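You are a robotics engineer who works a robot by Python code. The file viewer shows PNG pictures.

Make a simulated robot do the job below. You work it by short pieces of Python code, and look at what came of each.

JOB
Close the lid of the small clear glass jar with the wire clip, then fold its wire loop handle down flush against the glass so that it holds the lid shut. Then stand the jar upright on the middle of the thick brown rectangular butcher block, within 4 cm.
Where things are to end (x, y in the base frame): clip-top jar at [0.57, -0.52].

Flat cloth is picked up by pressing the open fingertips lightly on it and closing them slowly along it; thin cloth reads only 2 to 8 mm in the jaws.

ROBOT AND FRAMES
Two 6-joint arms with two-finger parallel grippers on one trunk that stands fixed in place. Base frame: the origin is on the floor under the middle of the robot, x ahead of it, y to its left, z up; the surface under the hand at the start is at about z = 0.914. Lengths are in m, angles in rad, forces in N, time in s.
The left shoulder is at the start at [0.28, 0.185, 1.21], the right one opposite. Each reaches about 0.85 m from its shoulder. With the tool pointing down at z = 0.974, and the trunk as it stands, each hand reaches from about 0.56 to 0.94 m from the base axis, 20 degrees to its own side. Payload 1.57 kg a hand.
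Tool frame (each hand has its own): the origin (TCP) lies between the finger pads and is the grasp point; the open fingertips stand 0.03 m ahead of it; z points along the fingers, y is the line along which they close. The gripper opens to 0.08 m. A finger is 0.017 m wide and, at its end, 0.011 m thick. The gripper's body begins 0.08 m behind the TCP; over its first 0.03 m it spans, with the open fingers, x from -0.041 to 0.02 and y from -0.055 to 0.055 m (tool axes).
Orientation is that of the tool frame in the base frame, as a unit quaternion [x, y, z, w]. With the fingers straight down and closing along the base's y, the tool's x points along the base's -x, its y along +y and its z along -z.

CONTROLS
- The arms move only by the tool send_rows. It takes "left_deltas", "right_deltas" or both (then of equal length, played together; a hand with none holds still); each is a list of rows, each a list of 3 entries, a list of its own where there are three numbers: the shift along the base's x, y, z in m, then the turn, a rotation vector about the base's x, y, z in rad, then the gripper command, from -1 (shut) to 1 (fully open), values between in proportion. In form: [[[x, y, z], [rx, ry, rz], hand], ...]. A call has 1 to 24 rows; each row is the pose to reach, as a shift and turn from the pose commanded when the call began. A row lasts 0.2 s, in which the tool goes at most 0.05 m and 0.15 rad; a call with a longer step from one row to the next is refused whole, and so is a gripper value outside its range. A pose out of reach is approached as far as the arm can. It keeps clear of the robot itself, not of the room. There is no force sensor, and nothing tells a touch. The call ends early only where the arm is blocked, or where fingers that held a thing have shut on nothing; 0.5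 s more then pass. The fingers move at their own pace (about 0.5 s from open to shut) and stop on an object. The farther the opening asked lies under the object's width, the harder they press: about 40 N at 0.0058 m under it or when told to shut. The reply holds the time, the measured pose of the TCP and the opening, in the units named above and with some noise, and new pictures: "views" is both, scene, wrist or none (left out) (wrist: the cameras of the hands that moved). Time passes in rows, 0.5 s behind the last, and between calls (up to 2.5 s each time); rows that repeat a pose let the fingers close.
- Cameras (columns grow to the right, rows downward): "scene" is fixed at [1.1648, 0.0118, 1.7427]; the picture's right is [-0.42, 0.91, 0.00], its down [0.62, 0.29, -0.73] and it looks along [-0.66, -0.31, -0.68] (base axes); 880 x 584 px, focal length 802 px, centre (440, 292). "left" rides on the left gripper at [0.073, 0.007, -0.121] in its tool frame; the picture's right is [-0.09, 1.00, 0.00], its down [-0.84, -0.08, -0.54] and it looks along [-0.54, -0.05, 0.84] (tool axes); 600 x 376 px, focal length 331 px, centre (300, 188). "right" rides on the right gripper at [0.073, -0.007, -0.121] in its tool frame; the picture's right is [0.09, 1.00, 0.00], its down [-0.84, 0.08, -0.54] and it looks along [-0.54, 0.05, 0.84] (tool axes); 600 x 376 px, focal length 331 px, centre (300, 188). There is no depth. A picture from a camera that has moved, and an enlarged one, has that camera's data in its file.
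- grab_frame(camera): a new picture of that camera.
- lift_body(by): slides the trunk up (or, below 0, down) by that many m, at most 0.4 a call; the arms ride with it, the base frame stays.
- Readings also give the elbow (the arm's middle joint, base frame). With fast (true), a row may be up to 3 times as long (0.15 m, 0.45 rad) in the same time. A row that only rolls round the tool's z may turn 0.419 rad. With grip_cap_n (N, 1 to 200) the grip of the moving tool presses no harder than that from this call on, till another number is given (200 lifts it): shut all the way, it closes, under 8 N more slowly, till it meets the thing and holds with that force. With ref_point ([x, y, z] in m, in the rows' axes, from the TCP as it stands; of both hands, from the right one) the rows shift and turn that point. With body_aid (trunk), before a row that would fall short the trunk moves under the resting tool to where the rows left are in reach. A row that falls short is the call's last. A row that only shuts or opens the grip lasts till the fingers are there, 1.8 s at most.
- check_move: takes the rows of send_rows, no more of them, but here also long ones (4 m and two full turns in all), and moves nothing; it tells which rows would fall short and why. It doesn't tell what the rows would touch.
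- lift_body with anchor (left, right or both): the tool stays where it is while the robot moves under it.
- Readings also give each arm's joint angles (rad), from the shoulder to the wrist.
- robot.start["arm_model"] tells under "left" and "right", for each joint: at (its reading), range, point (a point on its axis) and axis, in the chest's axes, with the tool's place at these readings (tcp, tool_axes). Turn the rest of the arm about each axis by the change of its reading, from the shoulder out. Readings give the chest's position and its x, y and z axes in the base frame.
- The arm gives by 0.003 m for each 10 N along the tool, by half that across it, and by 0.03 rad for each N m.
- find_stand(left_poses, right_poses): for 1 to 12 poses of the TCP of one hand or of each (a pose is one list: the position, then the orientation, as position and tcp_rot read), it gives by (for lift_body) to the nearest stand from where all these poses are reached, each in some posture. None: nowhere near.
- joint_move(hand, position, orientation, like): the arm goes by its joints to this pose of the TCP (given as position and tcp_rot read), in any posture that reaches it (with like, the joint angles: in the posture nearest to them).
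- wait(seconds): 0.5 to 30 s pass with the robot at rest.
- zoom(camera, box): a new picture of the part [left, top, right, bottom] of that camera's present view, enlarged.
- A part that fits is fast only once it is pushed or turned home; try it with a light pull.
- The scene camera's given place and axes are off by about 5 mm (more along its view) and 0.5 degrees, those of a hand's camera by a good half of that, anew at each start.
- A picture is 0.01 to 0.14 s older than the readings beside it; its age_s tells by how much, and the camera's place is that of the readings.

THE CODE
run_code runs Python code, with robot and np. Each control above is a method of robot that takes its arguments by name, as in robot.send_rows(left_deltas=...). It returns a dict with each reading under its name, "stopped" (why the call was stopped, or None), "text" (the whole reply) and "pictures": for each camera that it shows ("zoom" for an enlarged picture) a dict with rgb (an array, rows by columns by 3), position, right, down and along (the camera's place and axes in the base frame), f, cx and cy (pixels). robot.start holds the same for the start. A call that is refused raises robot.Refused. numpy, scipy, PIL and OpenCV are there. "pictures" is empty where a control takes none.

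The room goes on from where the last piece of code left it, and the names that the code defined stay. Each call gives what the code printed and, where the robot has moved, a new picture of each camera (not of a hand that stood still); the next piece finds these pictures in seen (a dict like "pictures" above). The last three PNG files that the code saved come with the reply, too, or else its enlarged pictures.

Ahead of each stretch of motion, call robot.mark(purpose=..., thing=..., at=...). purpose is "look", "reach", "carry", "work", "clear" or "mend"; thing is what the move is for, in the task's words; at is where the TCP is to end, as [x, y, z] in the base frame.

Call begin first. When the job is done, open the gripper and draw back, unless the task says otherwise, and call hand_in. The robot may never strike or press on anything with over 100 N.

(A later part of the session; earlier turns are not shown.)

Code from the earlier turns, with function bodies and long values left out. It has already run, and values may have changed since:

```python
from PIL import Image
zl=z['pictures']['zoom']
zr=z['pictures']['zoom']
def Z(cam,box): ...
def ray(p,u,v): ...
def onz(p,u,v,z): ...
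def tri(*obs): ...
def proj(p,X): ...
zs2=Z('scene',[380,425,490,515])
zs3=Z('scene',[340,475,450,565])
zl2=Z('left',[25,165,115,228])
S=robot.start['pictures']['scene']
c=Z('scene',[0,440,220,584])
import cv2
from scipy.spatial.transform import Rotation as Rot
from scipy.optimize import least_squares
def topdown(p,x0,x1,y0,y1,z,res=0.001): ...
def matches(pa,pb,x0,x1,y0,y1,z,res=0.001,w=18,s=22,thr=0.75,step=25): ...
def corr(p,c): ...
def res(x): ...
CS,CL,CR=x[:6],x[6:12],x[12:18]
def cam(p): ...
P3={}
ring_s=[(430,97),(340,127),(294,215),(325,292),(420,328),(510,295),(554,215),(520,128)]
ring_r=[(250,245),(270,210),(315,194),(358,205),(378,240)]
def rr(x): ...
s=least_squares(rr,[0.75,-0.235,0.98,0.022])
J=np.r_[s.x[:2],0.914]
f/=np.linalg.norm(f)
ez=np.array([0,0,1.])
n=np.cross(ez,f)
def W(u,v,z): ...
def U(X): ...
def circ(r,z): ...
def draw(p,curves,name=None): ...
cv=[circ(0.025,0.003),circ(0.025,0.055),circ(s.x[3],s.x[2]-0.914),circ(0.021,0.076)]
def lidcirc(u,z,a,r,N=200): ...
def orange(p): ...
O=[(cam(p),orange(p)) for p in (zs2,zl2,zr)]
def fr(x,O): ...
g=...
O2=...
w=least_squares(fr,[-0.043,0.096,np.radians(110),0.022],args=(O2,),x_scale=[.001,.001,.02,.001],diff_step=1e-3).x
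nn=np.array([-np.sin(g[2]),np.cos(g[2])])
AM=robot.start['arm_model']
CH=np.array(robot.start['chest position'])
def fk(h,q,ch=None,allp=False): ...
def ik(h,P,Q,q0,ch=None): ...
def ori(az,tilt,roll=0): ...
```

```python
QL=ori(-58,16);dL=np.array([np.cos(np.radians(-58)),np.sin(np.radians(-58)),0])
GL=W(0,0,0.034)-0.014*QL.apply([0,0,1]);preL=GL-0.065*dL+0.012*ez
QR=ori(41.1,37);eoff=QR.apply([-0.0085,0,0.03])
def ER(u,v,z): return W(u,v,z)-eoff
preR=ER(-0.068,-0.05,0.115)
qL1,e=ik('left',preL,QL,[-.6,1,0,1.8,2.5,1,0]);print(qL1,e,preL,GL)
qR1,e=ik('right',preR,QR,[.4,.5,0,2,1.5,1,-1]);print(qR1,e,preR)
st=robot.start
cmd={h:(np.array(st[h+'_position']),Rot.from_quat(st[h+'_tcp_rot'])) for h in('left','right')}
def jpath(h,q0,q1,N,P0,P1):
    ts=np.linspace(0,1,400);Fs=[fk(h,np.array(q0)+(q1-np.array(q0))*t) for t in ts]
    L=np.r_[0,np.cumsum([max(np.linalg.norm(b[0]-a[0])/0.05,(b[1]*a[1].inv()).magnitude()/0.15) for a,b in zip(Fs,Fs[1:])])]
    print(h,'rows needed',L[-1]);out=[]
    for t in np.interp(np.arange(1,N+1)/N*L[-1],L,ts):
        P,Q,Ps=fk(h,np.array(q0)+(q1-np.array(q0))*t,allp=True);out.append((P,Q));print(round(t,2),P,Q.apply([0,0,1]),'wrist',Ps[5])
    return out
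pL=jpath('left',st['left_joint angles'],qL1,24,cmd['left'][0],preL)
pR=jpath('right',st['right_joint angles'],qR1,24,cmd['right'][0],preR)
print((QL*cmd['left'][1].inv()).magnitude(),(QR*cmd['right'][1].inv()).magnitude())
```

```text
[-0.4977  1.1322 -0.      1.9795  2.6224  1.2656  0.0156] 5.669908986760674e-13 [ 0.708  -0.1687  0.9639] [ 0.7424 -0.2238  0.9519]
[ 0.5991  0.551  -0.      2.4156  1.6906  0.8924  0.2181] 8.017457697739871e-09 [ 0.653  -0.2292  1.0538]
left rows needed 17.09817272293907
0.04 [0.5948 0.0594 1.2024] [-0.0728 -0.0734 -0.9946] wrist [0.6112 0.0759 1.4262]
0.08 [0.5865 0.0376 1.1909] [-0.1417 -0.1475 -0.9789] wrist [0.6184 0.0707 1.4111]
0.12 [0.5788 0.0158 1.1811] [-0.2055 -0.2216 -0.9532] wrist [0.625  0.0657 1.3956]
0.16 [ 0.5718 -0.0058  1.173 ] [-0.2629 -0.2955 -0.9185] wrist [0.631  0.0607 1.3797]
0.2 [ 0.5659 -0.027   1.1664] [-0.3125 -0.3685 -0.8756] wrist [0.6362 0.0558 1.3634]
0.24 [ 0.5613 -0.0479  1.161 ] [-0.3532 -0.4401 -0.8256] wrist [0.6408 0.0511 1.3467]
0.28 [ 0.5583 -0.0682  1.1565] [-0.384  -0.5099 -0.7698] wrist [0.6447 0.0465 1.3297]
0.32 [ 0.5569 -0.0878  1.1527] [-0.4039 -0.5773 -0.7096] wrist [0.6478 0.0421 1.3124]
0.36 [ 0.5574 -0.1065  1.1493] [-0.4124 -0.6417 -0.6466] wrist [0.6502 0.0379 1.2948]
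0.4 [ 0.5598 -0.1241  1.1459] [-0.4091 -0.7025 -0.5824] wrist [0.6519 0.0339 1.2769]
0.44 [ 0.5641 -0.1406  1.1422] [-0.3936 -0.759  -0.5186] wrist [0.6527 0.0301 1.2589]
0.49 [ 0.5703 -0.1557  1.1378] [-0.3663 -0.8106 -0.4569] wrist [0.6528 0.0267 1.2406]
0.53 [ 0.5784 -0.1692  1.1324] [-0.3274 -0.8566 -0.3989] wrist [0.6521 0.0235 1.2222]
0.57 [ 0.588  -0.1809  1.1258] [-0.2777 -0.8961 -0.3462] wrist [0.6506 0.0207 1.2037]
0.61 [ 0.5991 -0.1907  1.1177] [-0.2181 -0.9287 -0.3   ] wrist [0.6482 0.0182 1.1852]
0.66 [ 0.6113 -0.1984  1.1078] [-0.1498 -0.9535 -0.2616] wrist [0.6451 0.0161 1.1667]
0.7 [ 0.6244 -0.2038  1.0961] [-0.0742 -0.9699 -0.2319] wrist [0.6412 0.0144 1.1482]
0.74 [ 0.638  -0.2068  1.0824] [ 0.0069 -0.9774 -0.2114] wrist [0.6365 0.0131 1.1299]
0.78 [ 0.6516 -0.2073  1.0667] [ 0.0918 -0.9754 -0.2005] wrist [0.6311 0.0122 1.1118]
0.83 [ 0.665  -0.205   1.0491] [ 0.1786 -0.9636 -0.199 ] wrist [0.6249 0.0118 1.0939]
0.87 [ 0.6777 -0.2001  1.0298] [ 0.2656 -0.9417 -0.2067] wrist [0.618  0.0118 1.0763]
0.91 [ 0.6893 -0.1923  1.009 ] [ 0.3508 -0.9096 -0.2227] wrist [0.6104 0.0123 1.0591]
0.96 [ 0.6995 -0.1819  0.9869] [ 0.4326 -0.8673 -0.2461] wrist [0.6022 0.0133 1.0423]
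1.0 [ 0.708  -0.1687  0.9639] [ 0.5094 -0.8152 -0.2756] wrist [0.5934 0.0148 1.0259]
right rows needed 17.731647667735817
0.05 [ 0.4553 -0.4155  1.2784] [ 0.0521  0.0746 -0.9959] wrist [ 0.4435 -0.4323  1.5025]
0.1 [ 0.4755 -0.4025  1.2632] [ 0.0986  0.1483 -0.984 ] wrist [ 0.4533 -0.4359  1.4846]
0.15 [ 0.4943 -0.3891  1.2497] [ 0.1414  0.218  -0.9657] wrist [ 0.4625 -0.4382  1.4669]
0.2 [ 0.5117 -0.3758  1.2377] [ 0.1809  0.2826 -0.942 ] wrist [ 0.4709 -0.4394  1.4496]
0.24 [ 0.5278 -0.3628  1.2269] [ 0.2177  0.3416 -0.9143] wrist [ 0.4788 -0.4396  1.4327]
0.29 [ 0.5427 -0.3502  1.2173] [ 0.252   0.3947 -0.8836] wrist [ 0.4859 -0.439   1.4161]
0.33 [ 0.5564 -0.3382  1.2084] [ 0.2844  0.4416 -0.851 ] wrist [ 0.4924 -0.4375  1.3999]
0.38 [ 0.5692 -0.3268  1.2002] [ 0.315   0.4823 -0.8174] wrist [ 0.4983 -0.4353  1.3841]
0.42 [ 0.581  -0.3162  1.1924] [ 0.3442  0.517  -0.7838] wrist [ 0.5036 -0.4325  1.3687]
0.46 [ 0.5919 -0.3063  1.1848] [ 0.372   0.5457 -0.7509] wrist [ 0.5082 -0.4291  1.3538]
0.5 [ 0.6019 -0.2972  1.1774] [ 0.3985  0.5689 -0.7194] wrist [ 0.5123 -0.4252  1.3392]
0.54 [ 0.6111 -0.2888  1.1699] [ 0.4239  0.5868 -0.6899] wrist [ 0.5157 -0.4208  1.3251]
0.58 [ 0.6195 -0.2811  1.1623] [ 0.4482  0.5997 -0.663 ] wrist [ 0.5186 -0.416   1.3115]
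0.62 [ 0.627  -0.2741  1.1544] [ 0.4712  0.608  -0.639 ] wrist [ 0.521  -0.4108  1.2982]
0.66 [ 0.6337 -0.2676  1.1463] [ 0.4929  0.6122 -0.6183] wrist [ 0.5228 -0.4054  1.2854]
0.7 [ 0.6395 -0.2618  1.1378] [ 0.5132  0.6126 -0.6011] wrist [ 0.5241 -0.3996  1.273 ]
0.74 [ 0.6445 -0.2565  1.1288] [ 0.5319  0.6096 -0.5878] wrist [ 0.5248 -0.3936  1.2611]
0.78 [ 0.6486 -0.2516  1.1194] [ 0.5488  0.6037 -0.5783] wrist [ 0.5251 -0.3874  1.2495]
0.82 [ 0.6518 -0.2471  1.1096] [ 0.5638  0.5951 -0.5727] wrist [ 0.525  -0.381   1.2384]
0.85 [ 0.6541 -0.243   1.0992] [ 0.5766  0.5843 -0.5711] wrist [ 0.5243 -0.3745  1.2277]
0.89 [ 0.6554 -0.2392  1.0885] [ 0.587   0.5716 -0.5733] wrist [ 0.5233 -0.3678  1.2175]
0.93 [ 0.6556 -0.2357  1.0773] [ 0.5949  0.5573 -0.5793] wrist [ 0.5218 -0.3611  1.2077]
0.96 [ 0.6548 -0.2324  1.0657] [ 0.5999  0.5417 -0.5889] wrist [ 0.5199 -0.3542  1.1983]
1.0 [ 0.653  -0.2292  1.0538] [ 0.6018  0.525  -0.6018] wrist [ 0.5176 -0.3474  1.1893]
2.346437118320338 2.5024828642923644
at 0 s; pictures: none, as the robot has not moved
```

```python
def bez(Ps,t):
    Ps=[np.array(p,float) for p in Ps]
    while len(Ps)>1: Ps=[a*(1-t)+b*t for a,b in zip(Ps,Ps[1:])]
    return Ps[0]
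def cpath(h,ctrl,Q1,N,Nrot=None,r0=0):
    P0,Q0=cmd[h];rv=(Q1*Q0.inv()).as_rotvec();Nrot=Nrot or N
    return [(bez([P0]+ctrl,i/N),Rot.from_rotvec(rv*np.clip((i-r0)/(Nrot-r0),0,1))*Q0) for i in range(1,N+1)]
def rows(h,path,g):
    P0,Q0=cmd[h];gs=g if hasattr(g,'__len__') else [g]*len(path)
    return [[(P-P0).tolist(),(Q*Q0.inv()).as_rotvec().tolist(),float(k)] for (P,Q),k in zip(path,gs)]
hp=np.array([[x,y,z] for x in(-.0085,.0085) for y in(-.05,-.04,.04,.05) for z in (.03,0,-.04)]+[[x,y,z] for x in(-.041,.02) for y in(-.055,0,.055) for z in(-.08,-.11)]+[[.073,0,-.121]])
lidp=np.vstack([lidcirc(*w,N=20),lidcirc(*(g[:2]+0.014*nn),g[2],0.02,N=20),[P3[k] for k in('ca','cb','xa','xb')]])
pL=cpath('left',[preL-0.09*dL+0.05*ez,preL],QL,18,17)
pR=cpath('right',[preR-0.08*QR.apply([0,0,1]),preR],QR,18,18)
qs={'left':st['left_joint angles'],'right':st['right_joint angles']}
for a_,b_ in zip(pL,pR):
    o=[];HP=[]
    for h,(P,Q) in (('left',a_),('right',b_)):
        qs[h],e=ik(h,P,Q,qs[h]);X=P+Q.apply(hp);HP.append(X)
        o+=[np.round(qs[h],2),round(np.linalg.norm(X[:,None]-lidp[None],axis=2).min(),3),round(X[:,2].min(),3)]
    print(*o,round(np.linalg.norm(HP[0][:,None]-HP[1][None],axis=2).min(),3))
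gR=np.clip(1-np.arange(1,19)*0.2,-1,1)
print(robot.check_move(left_deltas=rows('left',pL,1),right_deltas=rows('right',pR,gR))['text'])
```

```text
[-0.3   0.14 -0.    1.93  0.1   1.08  0.36] 0.231 1.161 [ 0.94 -0.09  0.    1.91  0.02  1.38 -0.82] 0.338 1.243 0.397
[-0.29  0.21  0.    1.93  0.21  1.03  0.39] 0.204 1.136 [ 0.88 -0.04 -0.    1.94  0.06  1.36 -0.65] 0.305 1.22 0.366
[-0.28  0.27  0.    1.94  0.33  0.98  0.4 ] 0.179 1.113 [ 0.84  0.    0.    1.96  0.11  1.34 -0.5 ] 0.273 1.198 0.331
[-0.26  0.33  0.    1.95  0.45  0.92  0.4 ] 0.156 1.091 [ 0.8   0.05  0.    1.98  0.16  1.31 -0.36] 0.243 1.177 0.299
[-0.26  0.39 -0.    1.96  0.59  0.88  0.38] 0.135 1.071 [ 0.77  0.1  -0.    2.    0.23  1.28 -0.24] 0.215 1.158 0.27
[-0.25  0.45 -0.    1.97  0.75  0.84  0.34] 0.114 1.052 [ 0.75  0.15 -0.    2.02  0.3   1.25 -0.14] 0.189 1.14 0.243
[-0.24  0.51 -0.    1.99  0.92  0.8   0.29] 0.096 1.036 [ 0.73  0.2  -0.    2.04  0.37  1.21 -0.05] 0.165 1.123 0.22
[-0.24  0.57 -0.    2.    1.11  0.79  0.21] 0.082 1.02 [ 0.72  0.24 -0.    2.06  0.45  1.17  0.03] 0.143 1.108 0.201
[-0.25  0.63  0.    2.02  1.3   0.79  0.13] 0.071 1.007 [ 0.71  0.29 -0.    2.09  0.54  1.12  0.1 ] 0.123 1.094 0.184
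[-0.25  0.69 -0.    2.03  1.49  0.81  0.05] 0.065 0.995 [ 0.7   0.32 -0.    2.11  0.63  1.08  0.16] 0.104 1.081 0.17
[-0.27  0.76  0.    2.05  1.68  0.85 -0.02] 0.055 0.985 [0.69 0.36 0.   2.14 0.74 1.04 0.2 ] 0.088 1.07 0.158
[-0.28  0.82  0.    2.05  1.86  0.9  -0.07] 0.046 0.976 [ 0.69  0.39 -0.    2.17  0.84  1.    0.23] 0.074 1.061 0.147
[-0.31  0.88 -0.    2.06  2.03  0.97 -0.1 ] 0.039 0.969 [0.68 0.43 0.   2.21 0.96 0.96 0.25] 0.064 1.052 0.122
[-0.34  0.94 -0.    2.06  2.18  1.05 -0.11] 0.035 0.963 [ 0.67  0.45 -0.    2.25  1.09  0.93  0.26] 0.058 1.045 0.102
[-0.38  1.   -0.    2.05  2.33  1.13 -0.09] 0.035 0.959 [ 0.66  0.48 -0.    2.29  1.23  0.91  0.25] 0.051 1.039 0.086
[-0.43  1.06 -0.    2.04  2.47  1.21 -0.05] 0.037 0.955 [0.64 0.51 0.   2.33 1.38 0.89 0.24] 0.047 1.035 0.071
[-0.48  1.11  0.    2.02  2.61  1.28  0.  ] 0.034 0.953 [ 0.62  0.53 -0.    2.37  1.53  0.89  0.23] 0.04 1.031 0.056
[-0.5   1.13  0.    1.98  2.62  1.27  0.02] 0.036 0.946 [0.6  0.55 0.   2.42 1.69 0.89 0.22] 0.035 1.029 0.049
every row is in reach
at 0 s; pictures: scene
```

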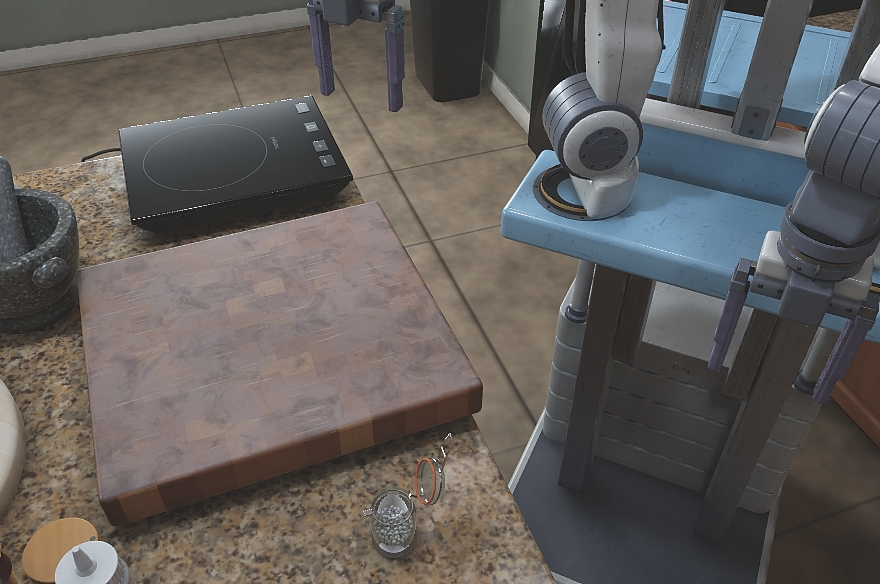

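```python
def go(left=None,right=None,gl=None,gr=None,**kw):
    a={}
    if left: a['left_deltas']=rows('left',left,gl)
    if right: a['right_deltas']=rows('right',right,gr)
    r=robot.send_rows(**a,**kw)
    if left: cmd['left']=left[-1]
    if right: cmd['right']=right[-1]
    print(r['text'])
    for h in('left','right'): print(h,'err',np.array(r[h+'_position'])-cmd[h][0],(Rot.from_quat(r[h+'_tcp_rot'])*cmd[h][1].inv()).as_rotvec())
    return r
robot.mark(purpose='reach',thing='clip-top jar',at=preL.tolist())
r=go(pL,pR,1,gR)
```

```text
t: 4.2
left_position: [0.7087, -0.1691, 0.965]
left_tcp_rot: [0.698, -0.388, 0.527, 0.291]
left_finger_gap: 0.0799
left_joint angles: [-0.497, 1.133, 0.0, 1.979, 2.623, 1.267, 0.012]
left_elbow: [0.555, 0.0353, 1.3169]
right_position: [0.6521, -0.2288, 1.0526]
right_tcp_rot: [0.837, 0.316, 0.418, -0.157]
right_finger_gap: 0.0
right_joint angles: [0.599, 0.56, 0.0, 2.414, 1.695, 0.894, 0.208]
right_elbow: [0.4501, -0.2996, 1.4704]
left joints allow a turn about the tool's z of: [2.967, -2.967]
right joints allow a turn about the tool's z of: [2.793, -3.142]
trunk travel left (down, up): [-0.805, 0.185]
chest position: [0.2799, 0.0001, 1.2085]
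chest axes: [[1.0, 0.0, -0.0001], [0.0, 1.0, 0.0], [0.0001, 0.0, 1.0]]
left err [ 0.0007 -0.0004  0.0011] [ 0.0011 -0.0025 -0.0003]
right err [-0.0009  0.0004 -0.0012] [-0.0005 -0.0015  0.004 ]
at 4 s; pictures: scene, right, left
```

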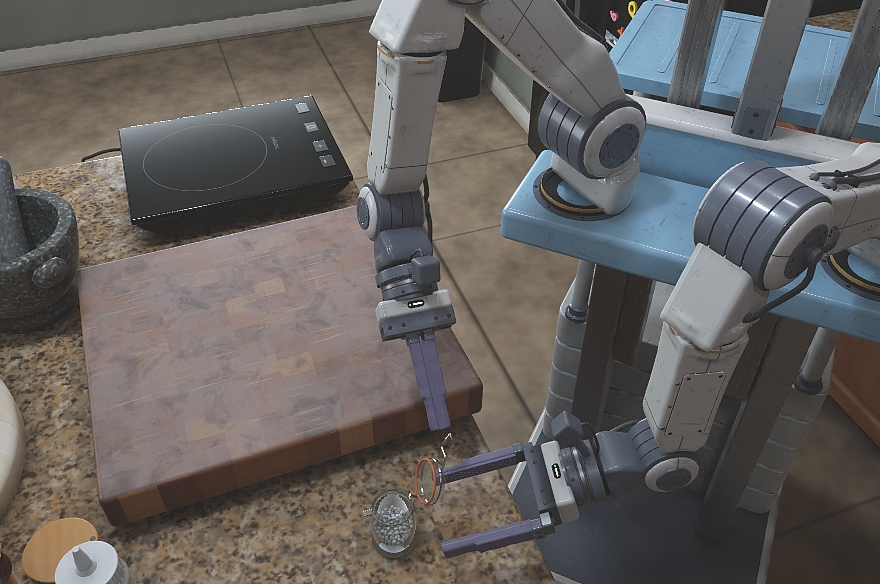

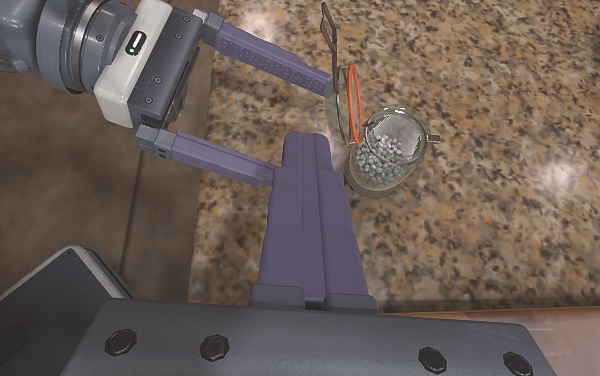

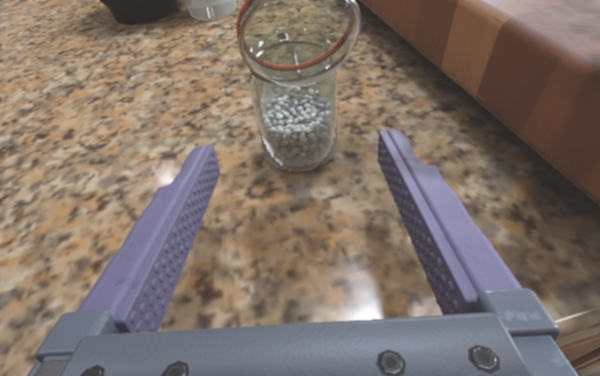

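```python
CC={'scene':CS,'left':CL,'right':CR}
def ZC(c,box): return corr(Z(c,box),CC[c])
r1=ZC('right',[200,0,520,200]);l1=ZC('left',[160,0,450,182])
loop=np.array([P3[k] for k in('pa','xa','ca','cb','xb','pb')])
cv=[circ(0.025,0.003),circ(0.026,0.05),circ(0.0221,0.0648),lidcirc(*g),lidcirc(*w),loop,np.array([W(0.022,0,.0663),W(0.0314,0,.0663)])]
Image.fromarray(np.vstack([np.hstack([draw(r1,cv),r1['rgb']]),np.hstack([draw(l1,cv),l1['rgb']])])).save('o0.png')
Image.fromarray(np.hstack([ZC('right',[290,0,400,80])['rgb'],ZC('right',[330,90,450,170])['rgb']])).save('o1.png')
L1=corr(seen['left'],CL)
for z in(0.975,0.98,0.985):
    e0,e1=onz(cam(S),482,381,z),onz(cam(S),101,503,z);print(z,proj(L1,[e0+(e1-e0)*t for t in(.3,.35,.4,.45)]))
```

```text
0.975 [[535.2089  33.0316]
 [506.0934  17.6135]
 [481.109    4.383 ]
 [459.4347  -7.0946]]
0.98 [[531.5379  24.3891]
 [502.3523   9.4515]
 [477.3544  -3.3427]
 [455.7032 -14.424 ]]
0.985 [[527.7184  15.3968]
 [498.4678   0.9766]
 [473.4627 -11.3505]
 [451.8414 -22.0094]]
at 4 s; pictures: o0.png, o1.png
```

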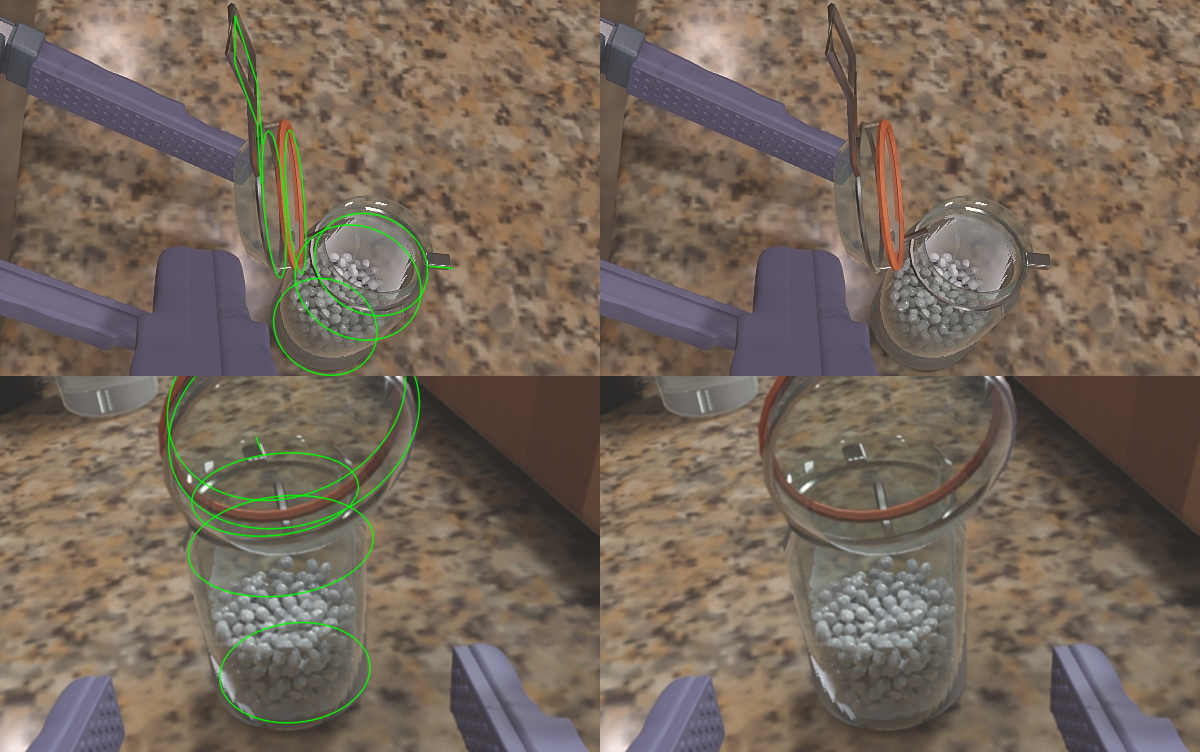

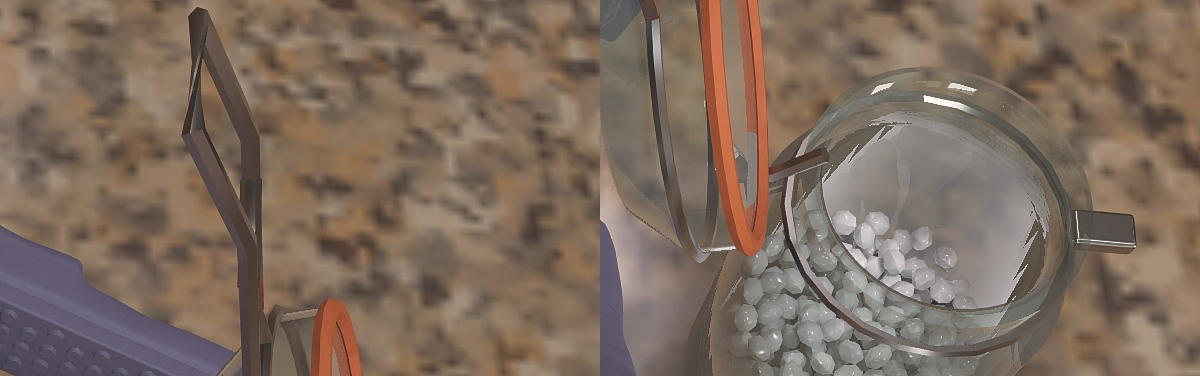

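```python
for k,o in (('catch',[(l1,253,69),(r1,450,260)]),('h',[(l1,279,107),(r1,329,230)]),('h2',[(l1,288,173),(r1,281,240)])):
    X,e=tri(*o);print(k,U(X),U(P3[k]),e)
s1=ZC('scene',[400,380,640,580])
for h,gap in (('left',0.04),('right',0.0)):
    P=np.array(r[h+'_position']);Q=Rot.from_quat(r[h+'_tcp_rot'])
    for sy in(-1,1): cv.append(P+Q.apply([[.0083,sy*gap,-.03],[.0083,sy*gap,.0295],[-.0083,sy*gap,.0295]]))
    cv.append(P+Q.apply([[.073,-.01,-.121],[.073,.01,-.121]]))
draw(s1,cv,'o0.png');
```

```text
catch [0.03   0.0024 0.0658] [0.0314 0.     0.0663] [0.0014, 0.0014]
h [-0.0212  0.0023  0.0785] [-0.0205 -0.0001  0.0794] [0.0015, 0.0015]
h2 [-0.0363  0.0029  0.0697] [-0.0346  0.0001  0.0743] [0.0004, 0.0004]
at 4 s; pictures: o0.png
```

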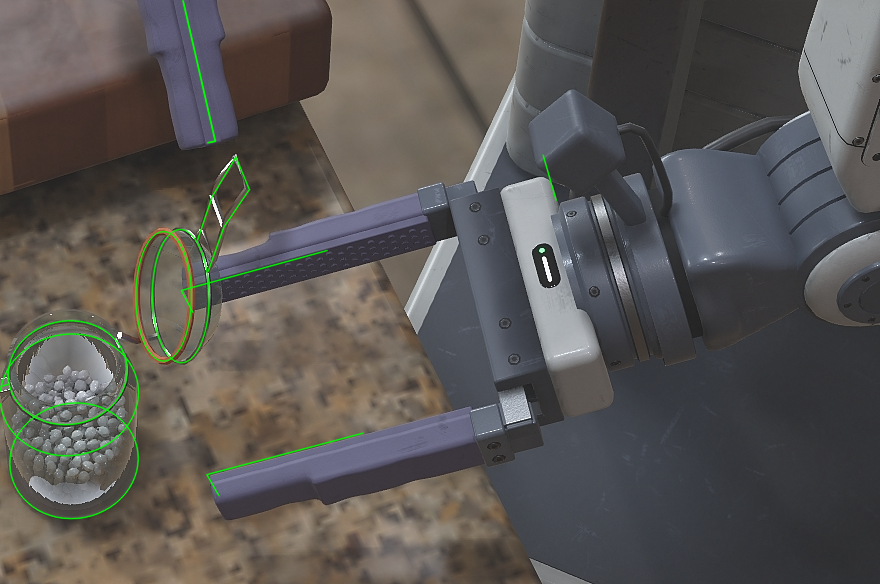

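```python
J=J+0.001*n-0.0005*f
GL=W(0,0,0.033)-0.014*QL.apply([0,0,1])
P0=cmd['left'][0]
path=[(P0+(GL-P0)*t,QL) for t in(0.25,0.55,0.8,0.95,1,1)]
robot.mark(purpose='reach',thing='clip-top jar',at=GL.tolist())
r=go(left=path,gl=[1,1,1,0.85,0.7,-1],grip_cap_n=28)
r1=ZC('right',[200,0,520,200]);s1=ZC('scene',[330,400,570,584])
Image.fromarray(r1['rgb']).save('o0.png');Image.fromarray(s1['rgb']).save('o1.png')
```

```text
t: 7.3
left_position: [0.7438, -0.2242, 0.9513]
left_tcp_rot: [0.698, -0.389, 0.526, 0.291]
left_finger_gap: 0.0499
left_joint angles: [-0.571, 1.215, 0.0, 1.721, 2.662, 1.107, 0.098]
left_elbow: [0.5475, 0.0133, 1.2941]
right_position: [0.6523, -0.2288, 1.0527]
right_tcp_rot: [0.837, 0.315, 0.419, -0.156]
right_finger_gap: 0.0
right_joint angles: [0.599, 0.559, 0.0, 2.414, 1.696, 0.895, 0.208]
right_elbow: [0.4501, -0.2996, 1.4704]
left joints allow a turn about the tool's z of: [2.967, -2.793]
trunk travel left (down, up): [-0.805, 0.185]
chest position: [0.28, -0.0, 1.2085]
chest axes: [[1.0, 0.0, -0.0002], [0.0, 1.0, 0.0001], [0.0002, -0.0001, 1.0]]
left err [ 0.0009 -0.0014  0.0004] [ 0.003  -0.0017 -0.0023]
right err [-0.0007  0.0004 -0.0011] [-0.0007 -0.0035  0.0012]
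at 7 s; pictures: scene, left, o0.png, o1.png
```

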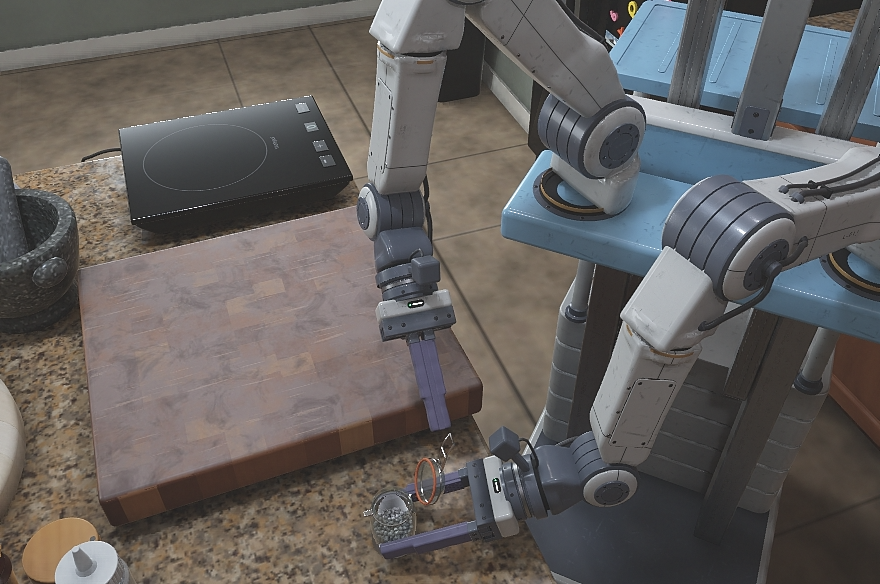

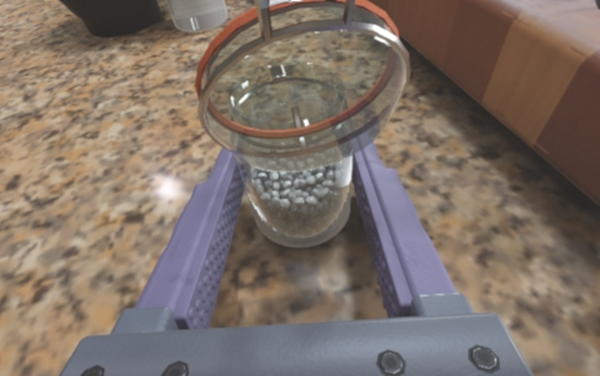

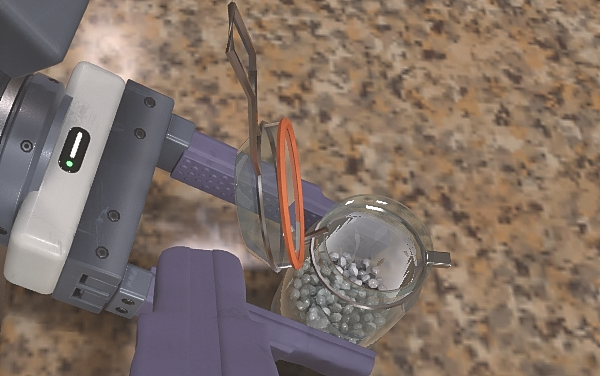

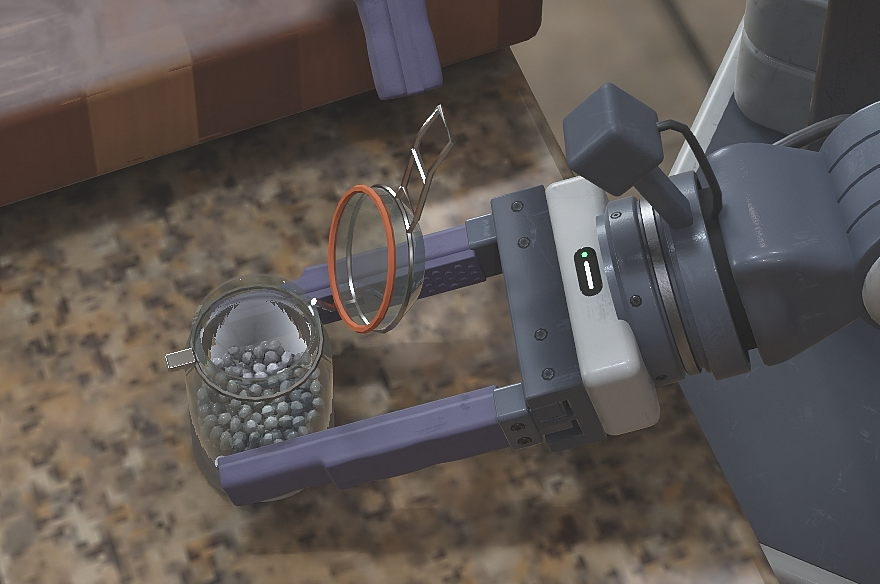

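```python
wp=[(-0.075,-0.030,0.105),(-0.076,-0.008,0.095),(-0.068,0.004,0.091),(-0.055,0.004,0.096),(-0.043,0.004,0.104),(-0.031,0.004,0.108),(-0.018,0.004,0.105),(-0.007,0.004,0.098),(0.0,0.004,0.092)]
robot.mark(purpose='work',thing='lid of the clip-top jar',at=ER(*wp[-1]).tolist())
r=go(right=[(ER(*p),QR) for p in wp],gr=-1)
r1=ZC('right',[220,70,480,233]);s1=ZC('scene',[315,455,465,565]);l1=ZC('left',[170,0,410,150])
for i,p in enumerate((r1,s1,l1)): Image.fromarray(p['rgb']).save(f'o{i}.png')
```

```text
t: 9.7
left_position: [0.7437, -0.2237, 0.9515]
left_tcp_rot: [0.697, -0.389, 0.526, 0.292]
left_finger_gap: 0.0499
left_joint angles: [-0.571, 1.213, 0.0, 1.723, 2.662, 1.107, 0.098]
left_elbow: [0.5525, 0.0115, 1.2927]
right_position: [0.7395, -0.2438, 1.0297]
right_tcp_rot: [0.837, 0.316, 0.418, -0.157]
right_finger_gap: 0.0
right_joint angles: [0.503, 0.731, 0.0, 2.096, 1.67, 0.857, 0.393]
right_elbow: [0.4958, -0.3022, 1.4321]
right joints allow a turn about the tool's z of: [2.618, -3.316]
trunk travel left (down, up): [-0.805, 0.185]
chest position: [0.28, -0.0, 1.2085]
chest axes: [[1.0, 0.0, -0.0001], [0.0, 1.0, 0.0001], [0.0001, -0.0001, 1.0]]
left err [ 0.0008 -0.0009  0.0006] [ 0.001  -0.002  -0.0042]
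right err [ 0.0007  0.0001 -0.0011] [-0.0005 -0.0015  0.004 ]
at 10 s; pictures: scene, right, o0.png, o1.png, o2.png
```

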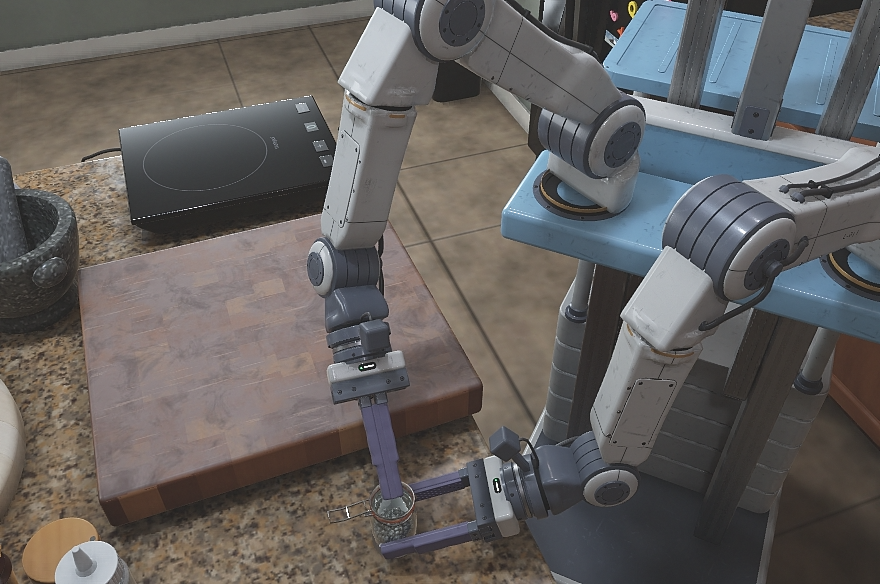

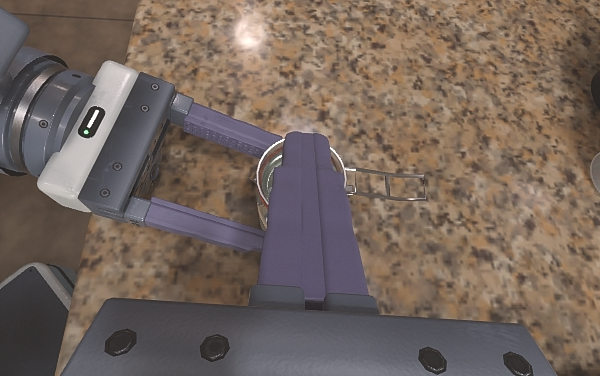

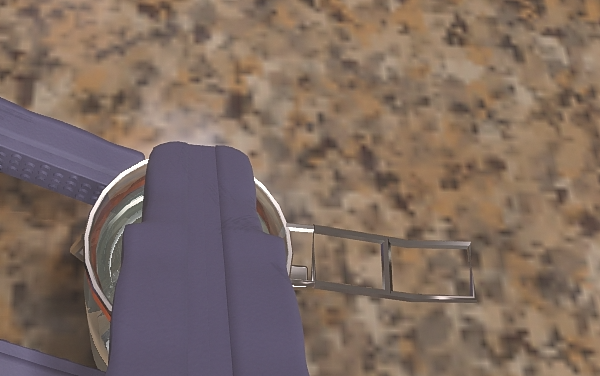

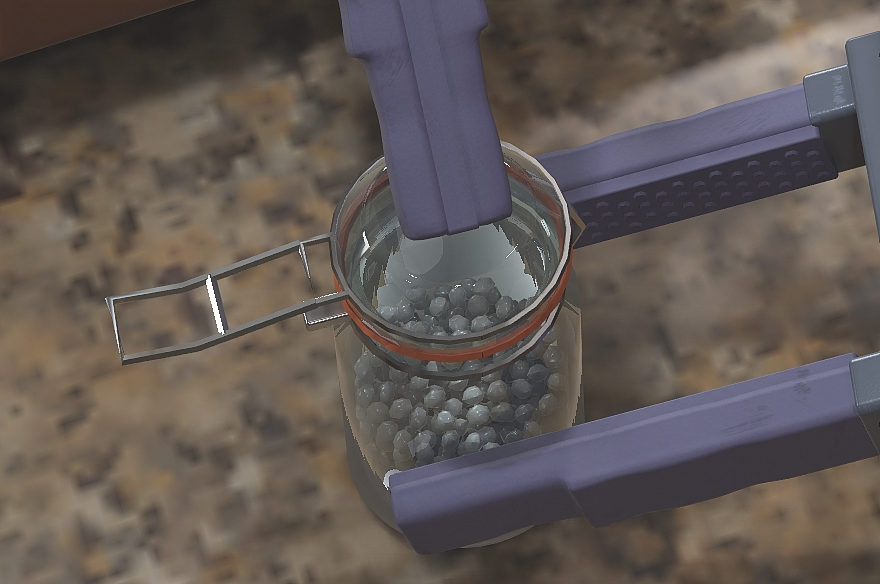

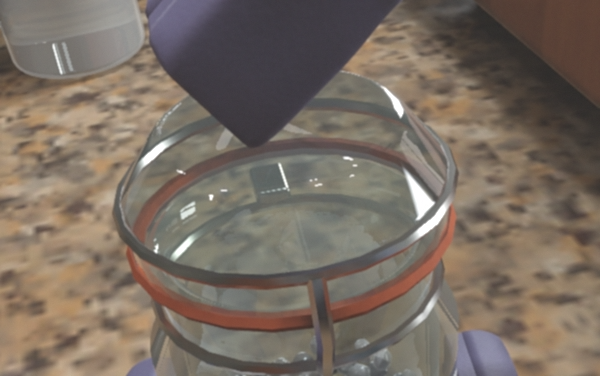

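```python
o={'ca':[(s1,108,299),(r1,474,299)],'cb':[(s1,123,361),(r1,469,244)],'xa':[(s1,209,279),(r1,387,294)],'xb':[(s1,224,336),(r1,386,240)],'va':[(s1,301,244),(r1,313,285)],'vb':[(s1,313,303),(r1,314,229)],'pa':[(s1,333,237),(r1,289,283)],'pb':[(s1,347,295),(r1,286,228)],
'catch+':[(s1,307,324),(r1,307,266),(l1,250,167)]}
for k,v in o.items():
    X,e=tri(*v);print(k,U(X),e)
def onv(p,u,v,v0):
    o,d=ray(p,u,v);return U(o+d*(v0-(o-J)@n)/(d@n))
for k,v in o.items(): print(k,[onv(*ob,(-0.0071 if k[-1]=='a' else 0.0071 if k[-1]=='b' else 0.003)) for ob in v[:2]])
for p in (s1,l1):
    gg=least_squares(lambda x:fr(np.r_[x,0.023],[(p,orange(p)[orange(p)[:,1]>125])]),[0,0.074,0.02],loss='soft_l1',f_scale=5,x_scale=[.001,.001,.02]).x;print(gg,np.degrees(gg[2]))
```

```text
ca [ 0.0687 -0.0061  0.079 ] [0.0011, 0.0011]
cb [0.0685 0.0082 0.0787] [0.0009, 0.0009]
xa [ 0.0482 -0.0061  0.0774] [0.0011, 0.0011]
xb [0.0481 0.0077 0.0779] [0.0009, 0.0009]
va [ 0.0293 -0.0067  0.0811] [0.0008, 0.0008]
vb [0.0297 0.0074 0.0813] [0.001, 0.001]
pa [ 0.0232 -0.0066  0.0812] [0.0003, 0.0003]
pb [0.0229 0.0072 0.081 ] [0.0008, 0.0008]
catch+ [0.031  0.004  0.0669] [0.0016, 0.0006, 0.0014]
ca [array([ 0.0696, -0.0071,  0.0784]), array([ 0.066 , -0.0071,  0.0825])]
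cb [array([0.0692, 0.0071, 0.0777]), array([0.0662, 0.0071, 0.0817])]
xa [array([ 0.0492, -0.0071,  0.0766]), array([ 0.046 , -0.0071,  0.081 ])]
xb [array([0.0489, 0.0071, 0.0776]), array([0.0466, 0.0071, 0.0798])]
va [array([ 0.03  , -0.0071,  0.0809]), array([ 0.0281, -0.0071,  0.0828])]
vb [array([0.0306, 0.0071, 0.0813]), array([0.0284, 0.0071, 0.0825])]
pa [array([ 0.0234, -0.0071,  0.0806]), array([ 0.0226, -0.0071,  0.0828])]
pb [array([0.0237, 0.0071, 0.0811]), array([0.0219, 0.0071, 0.0817])]
catch+ [array([0.0318, 0.003 , 0.0679]), array([0.0298, 0.003 , 0.069 ])]
[0.0016 0.0742 0.0199] 1.1394890847050798
[ 0.0055  0.0652 -0.1538] -8.813377330174456
at 10 s; pictures: none, as the robot has not moved
```

```python
wp=[(0.025,0.009,0.094),(0.050,0.014,0.090),(0.063,0.015,0.079),(0.066,0.015,0.066),(0.063,0.015,0.054),(0.057,0.013,0.043),(0.051,0.011,0.035),(0.046,0.010,0.031)]
robot.mark(purpose='work',thing='wire loop handle',at=ER(*wp[-1]).tolist())
r=go(right=[(ER(*p),QR) for p in wp],gr=-1)
r1=ZC('right',[150,60,370,198]);s1=ZC('scene',[315,455,465,565]);l1=ZC('left',[170,0,410,150])
for i,p in enumerate((r1,s1,l1)): Image.fromarray(p['rgb']).save(f'o{i}.png')
```

```text
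t: 11.8
left_position: [0.7438, -0.2237, 0.9517]
left_tcp_rot: [0.698, -0.389, 0.526, 0.292]
left_finger_gap: 0.0499
left_joint angles: [-0.571, 1.213, 0.0, 1.723, 2.662, 1.107, 0.098]
left_elbow: [0.5525, 0.0115, 1.2927]
right_position: [0.7749, -0.2735, 0.9699]
right_tcp_rot: [0.837, 0.315, 0.419, -0.156]
right_finger_gap: 0.0
right_joint angles: [0.525, 0.96, 0.0, 1.861, 1.642, 0.862, 0.401]
right_elbow: [0.5281, -0.3293, 1.368]
right joints allow a turn about the tool's z of: [2.618, -3.316]
trunk travel left (down, up): [-0.805, 0.185]
chest position: [0.28, -0.0, 1.2085]
chest axes: [[1.0, 0.0, -0.0002], [0.0, 1.0, 0.0001], [0.0002, -0.0001, 1.0]]
left err [ 0.0009 -0.0009  0.0008] [ 0.0016 -0.0009 -0.0034]
right err [0.0013 0.0011 0.0001] [-0.0007 -0.0035  0.0012]
at 12 s; pictures: scene, right, o0.png, o1.png, o2.png
```

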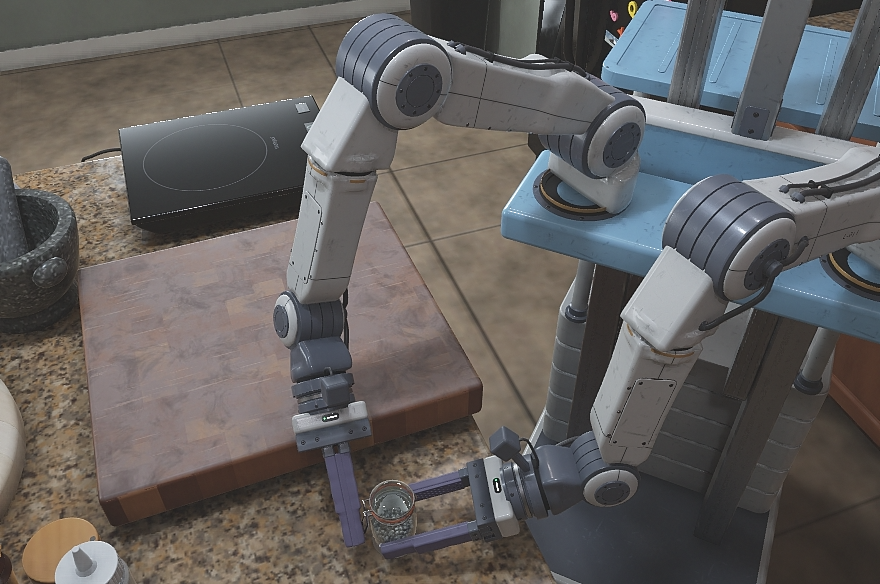

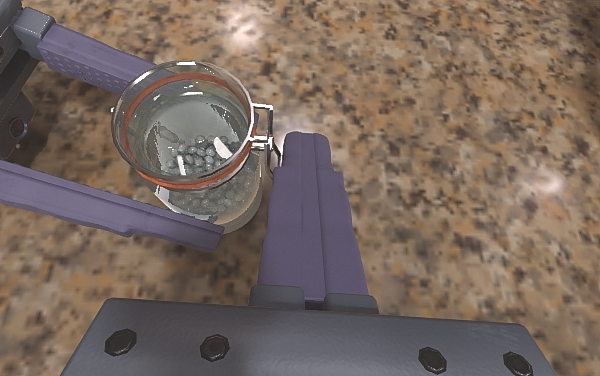

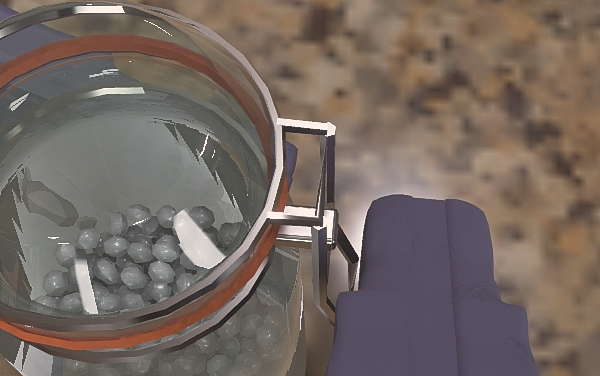

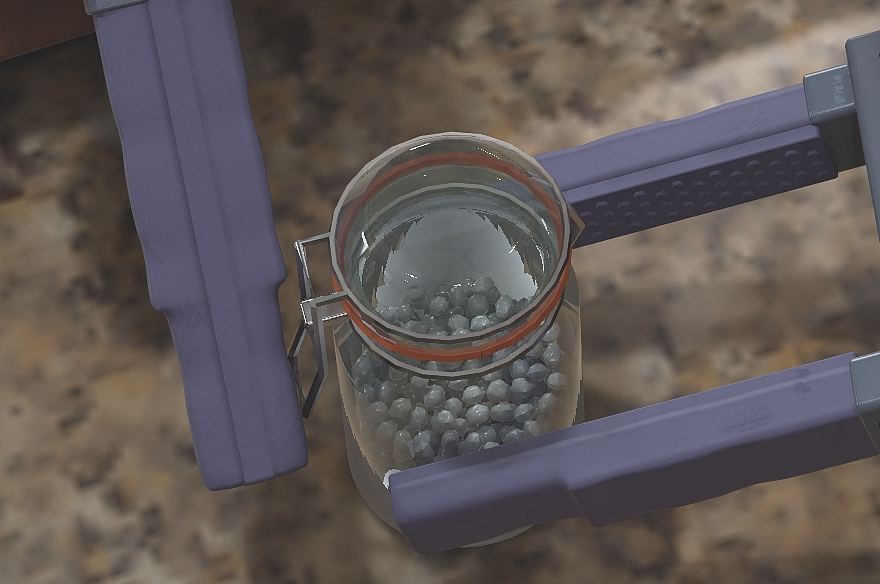

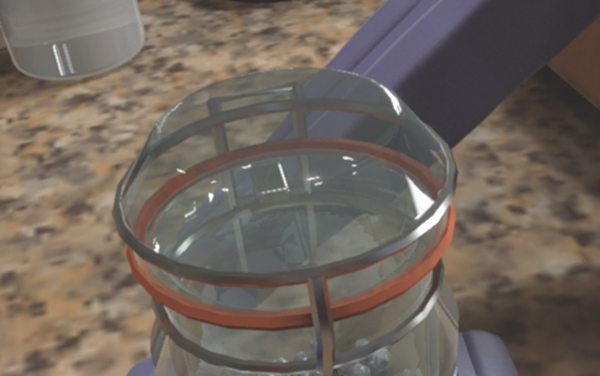

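```python
print('end',onv(s1,306,416,0.0071),'cross',onv(s1,323,372,0.0071))
wp=[(0.042,0.009,0.030),(0.039,0.008,0.030),(0.037,0.008,0.030)]
robot.mark(purpose='work',thing='wire loop handle',at=ER(*wp[-1]).tolist())
r=go(right=[(ER(*p),QR) for p in wp],gr=-1)
r1=ZC('right',[190,80,370,193]);s1=ZC('scene',[315,455,465,565]);l1=ZC('left',[170,0,410,150])
for i,p in enumerate((r1,s1,l1)): Image.fromarray(p['rgb']).save(f'o{i}.png')
```

```text
end [0.0346 0.0071 0.041 ] cross [0.0302 0.0071 0.0556]
t: 12.7
left_position: [0.7403, -0.2201, 0.9518]
left_tcp_rot: [0.697, -0.391, 0.525, 0.293]
left_finger_gap: 0.0499
left_joint angles: [-0.567, 1.211, 0.0, 1.735, 2.656, 1.119, 0.091]
left_elbow: [0.5528, 0.0135, 1.2948]
right_position: [0.7711, -0.2737, 0.968]
right_tcp_rot: [0.837, 0.313, 0.422, -0.152]
right_finger_gap: 0.0
right_joint angles: [0.524, 0.953, 0.0, 1.89, 1.681, 0.862, 0.36]
right_elbow: [0.5315, -0.328, 1.3717]
right joints allow a turn about the tool's z of: [2.618, -3.316]
trunk travel left (down, up): [-0.805, 0.185]
chest position: [0.2799, -0.0, 1.2085]
chest axes: [[1.0, 0.0, -0.0001], [0.0, 1.0, 0.0001], [0.0001, -0.0001, 1.0]]
left err [-0.0026  0.0027  0.0009] [ 0.0025 -0.001  -0.0086]
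right err [ 0.005  -0.0045 -0.0008] [-0.0039 -0.0104 -0.0065]
at 13 s; pictures: scene, right, left, o0.png, o1.png, o2.png
```

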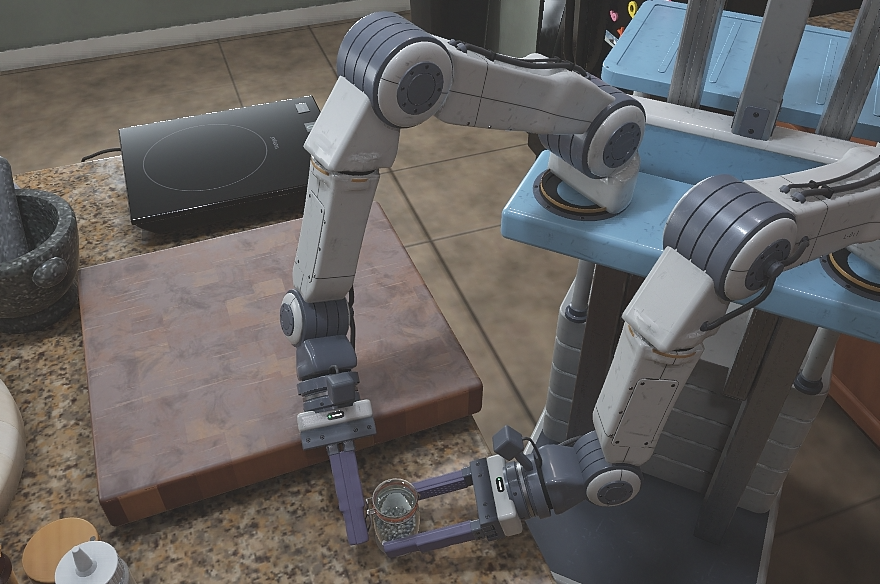

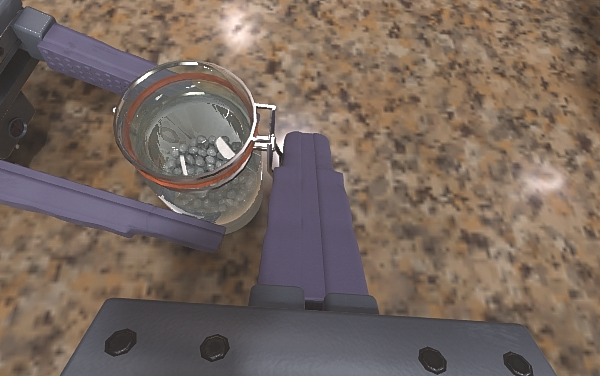

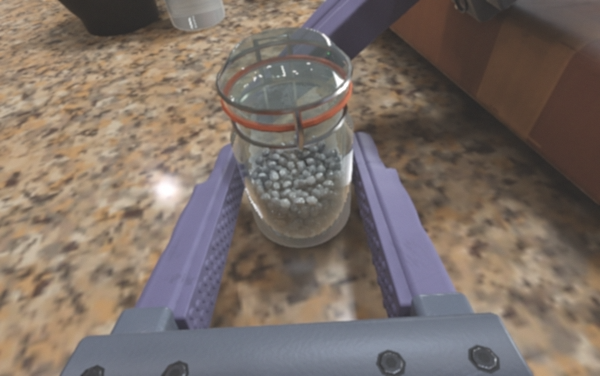

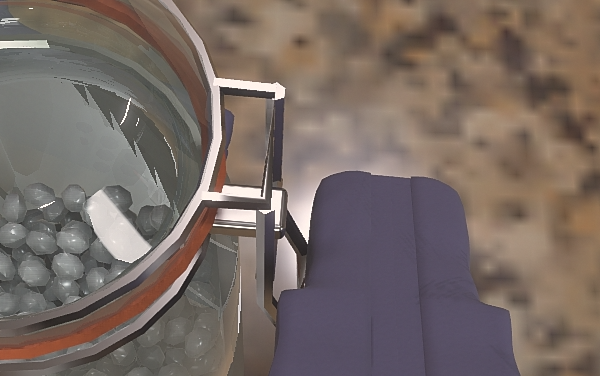

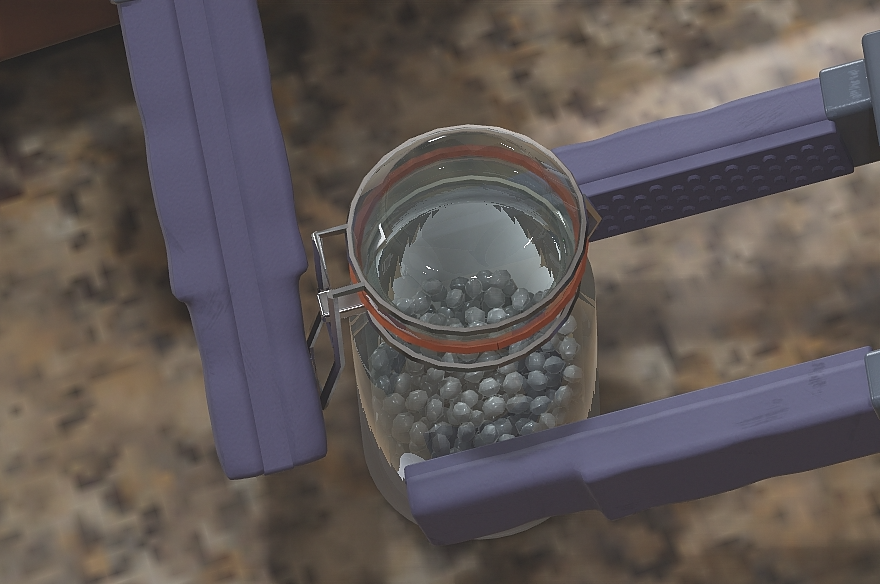

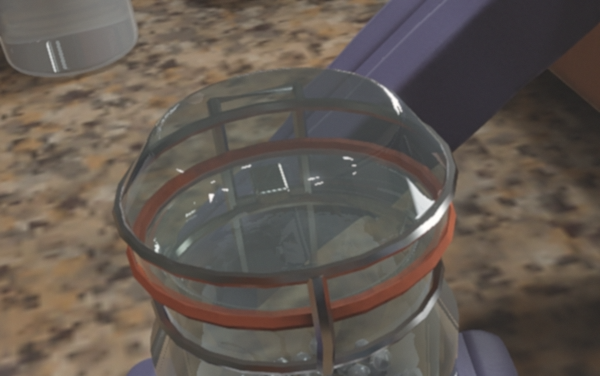

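```python
r2=ZC('right',[220,115,320,178]);s2=ZC('scene',[335,485,405,535]);l2=ZC('left',[230,50,330,113])
for i,p in enumerate((r2,s2,l2)):
    im=Image.fromarray(p['rgb'])
    if i!=1: im=im.resize((1200,752),Image.LANCZOS)
    if i==2:
        from PIL import ImageOps
        im=ImageOps.autocontrast(im,cutoff=1)
    im.save(f'o{i}.png')
```

```text
at 13 s; pictures: o0.png, o1.png, o2.png
```

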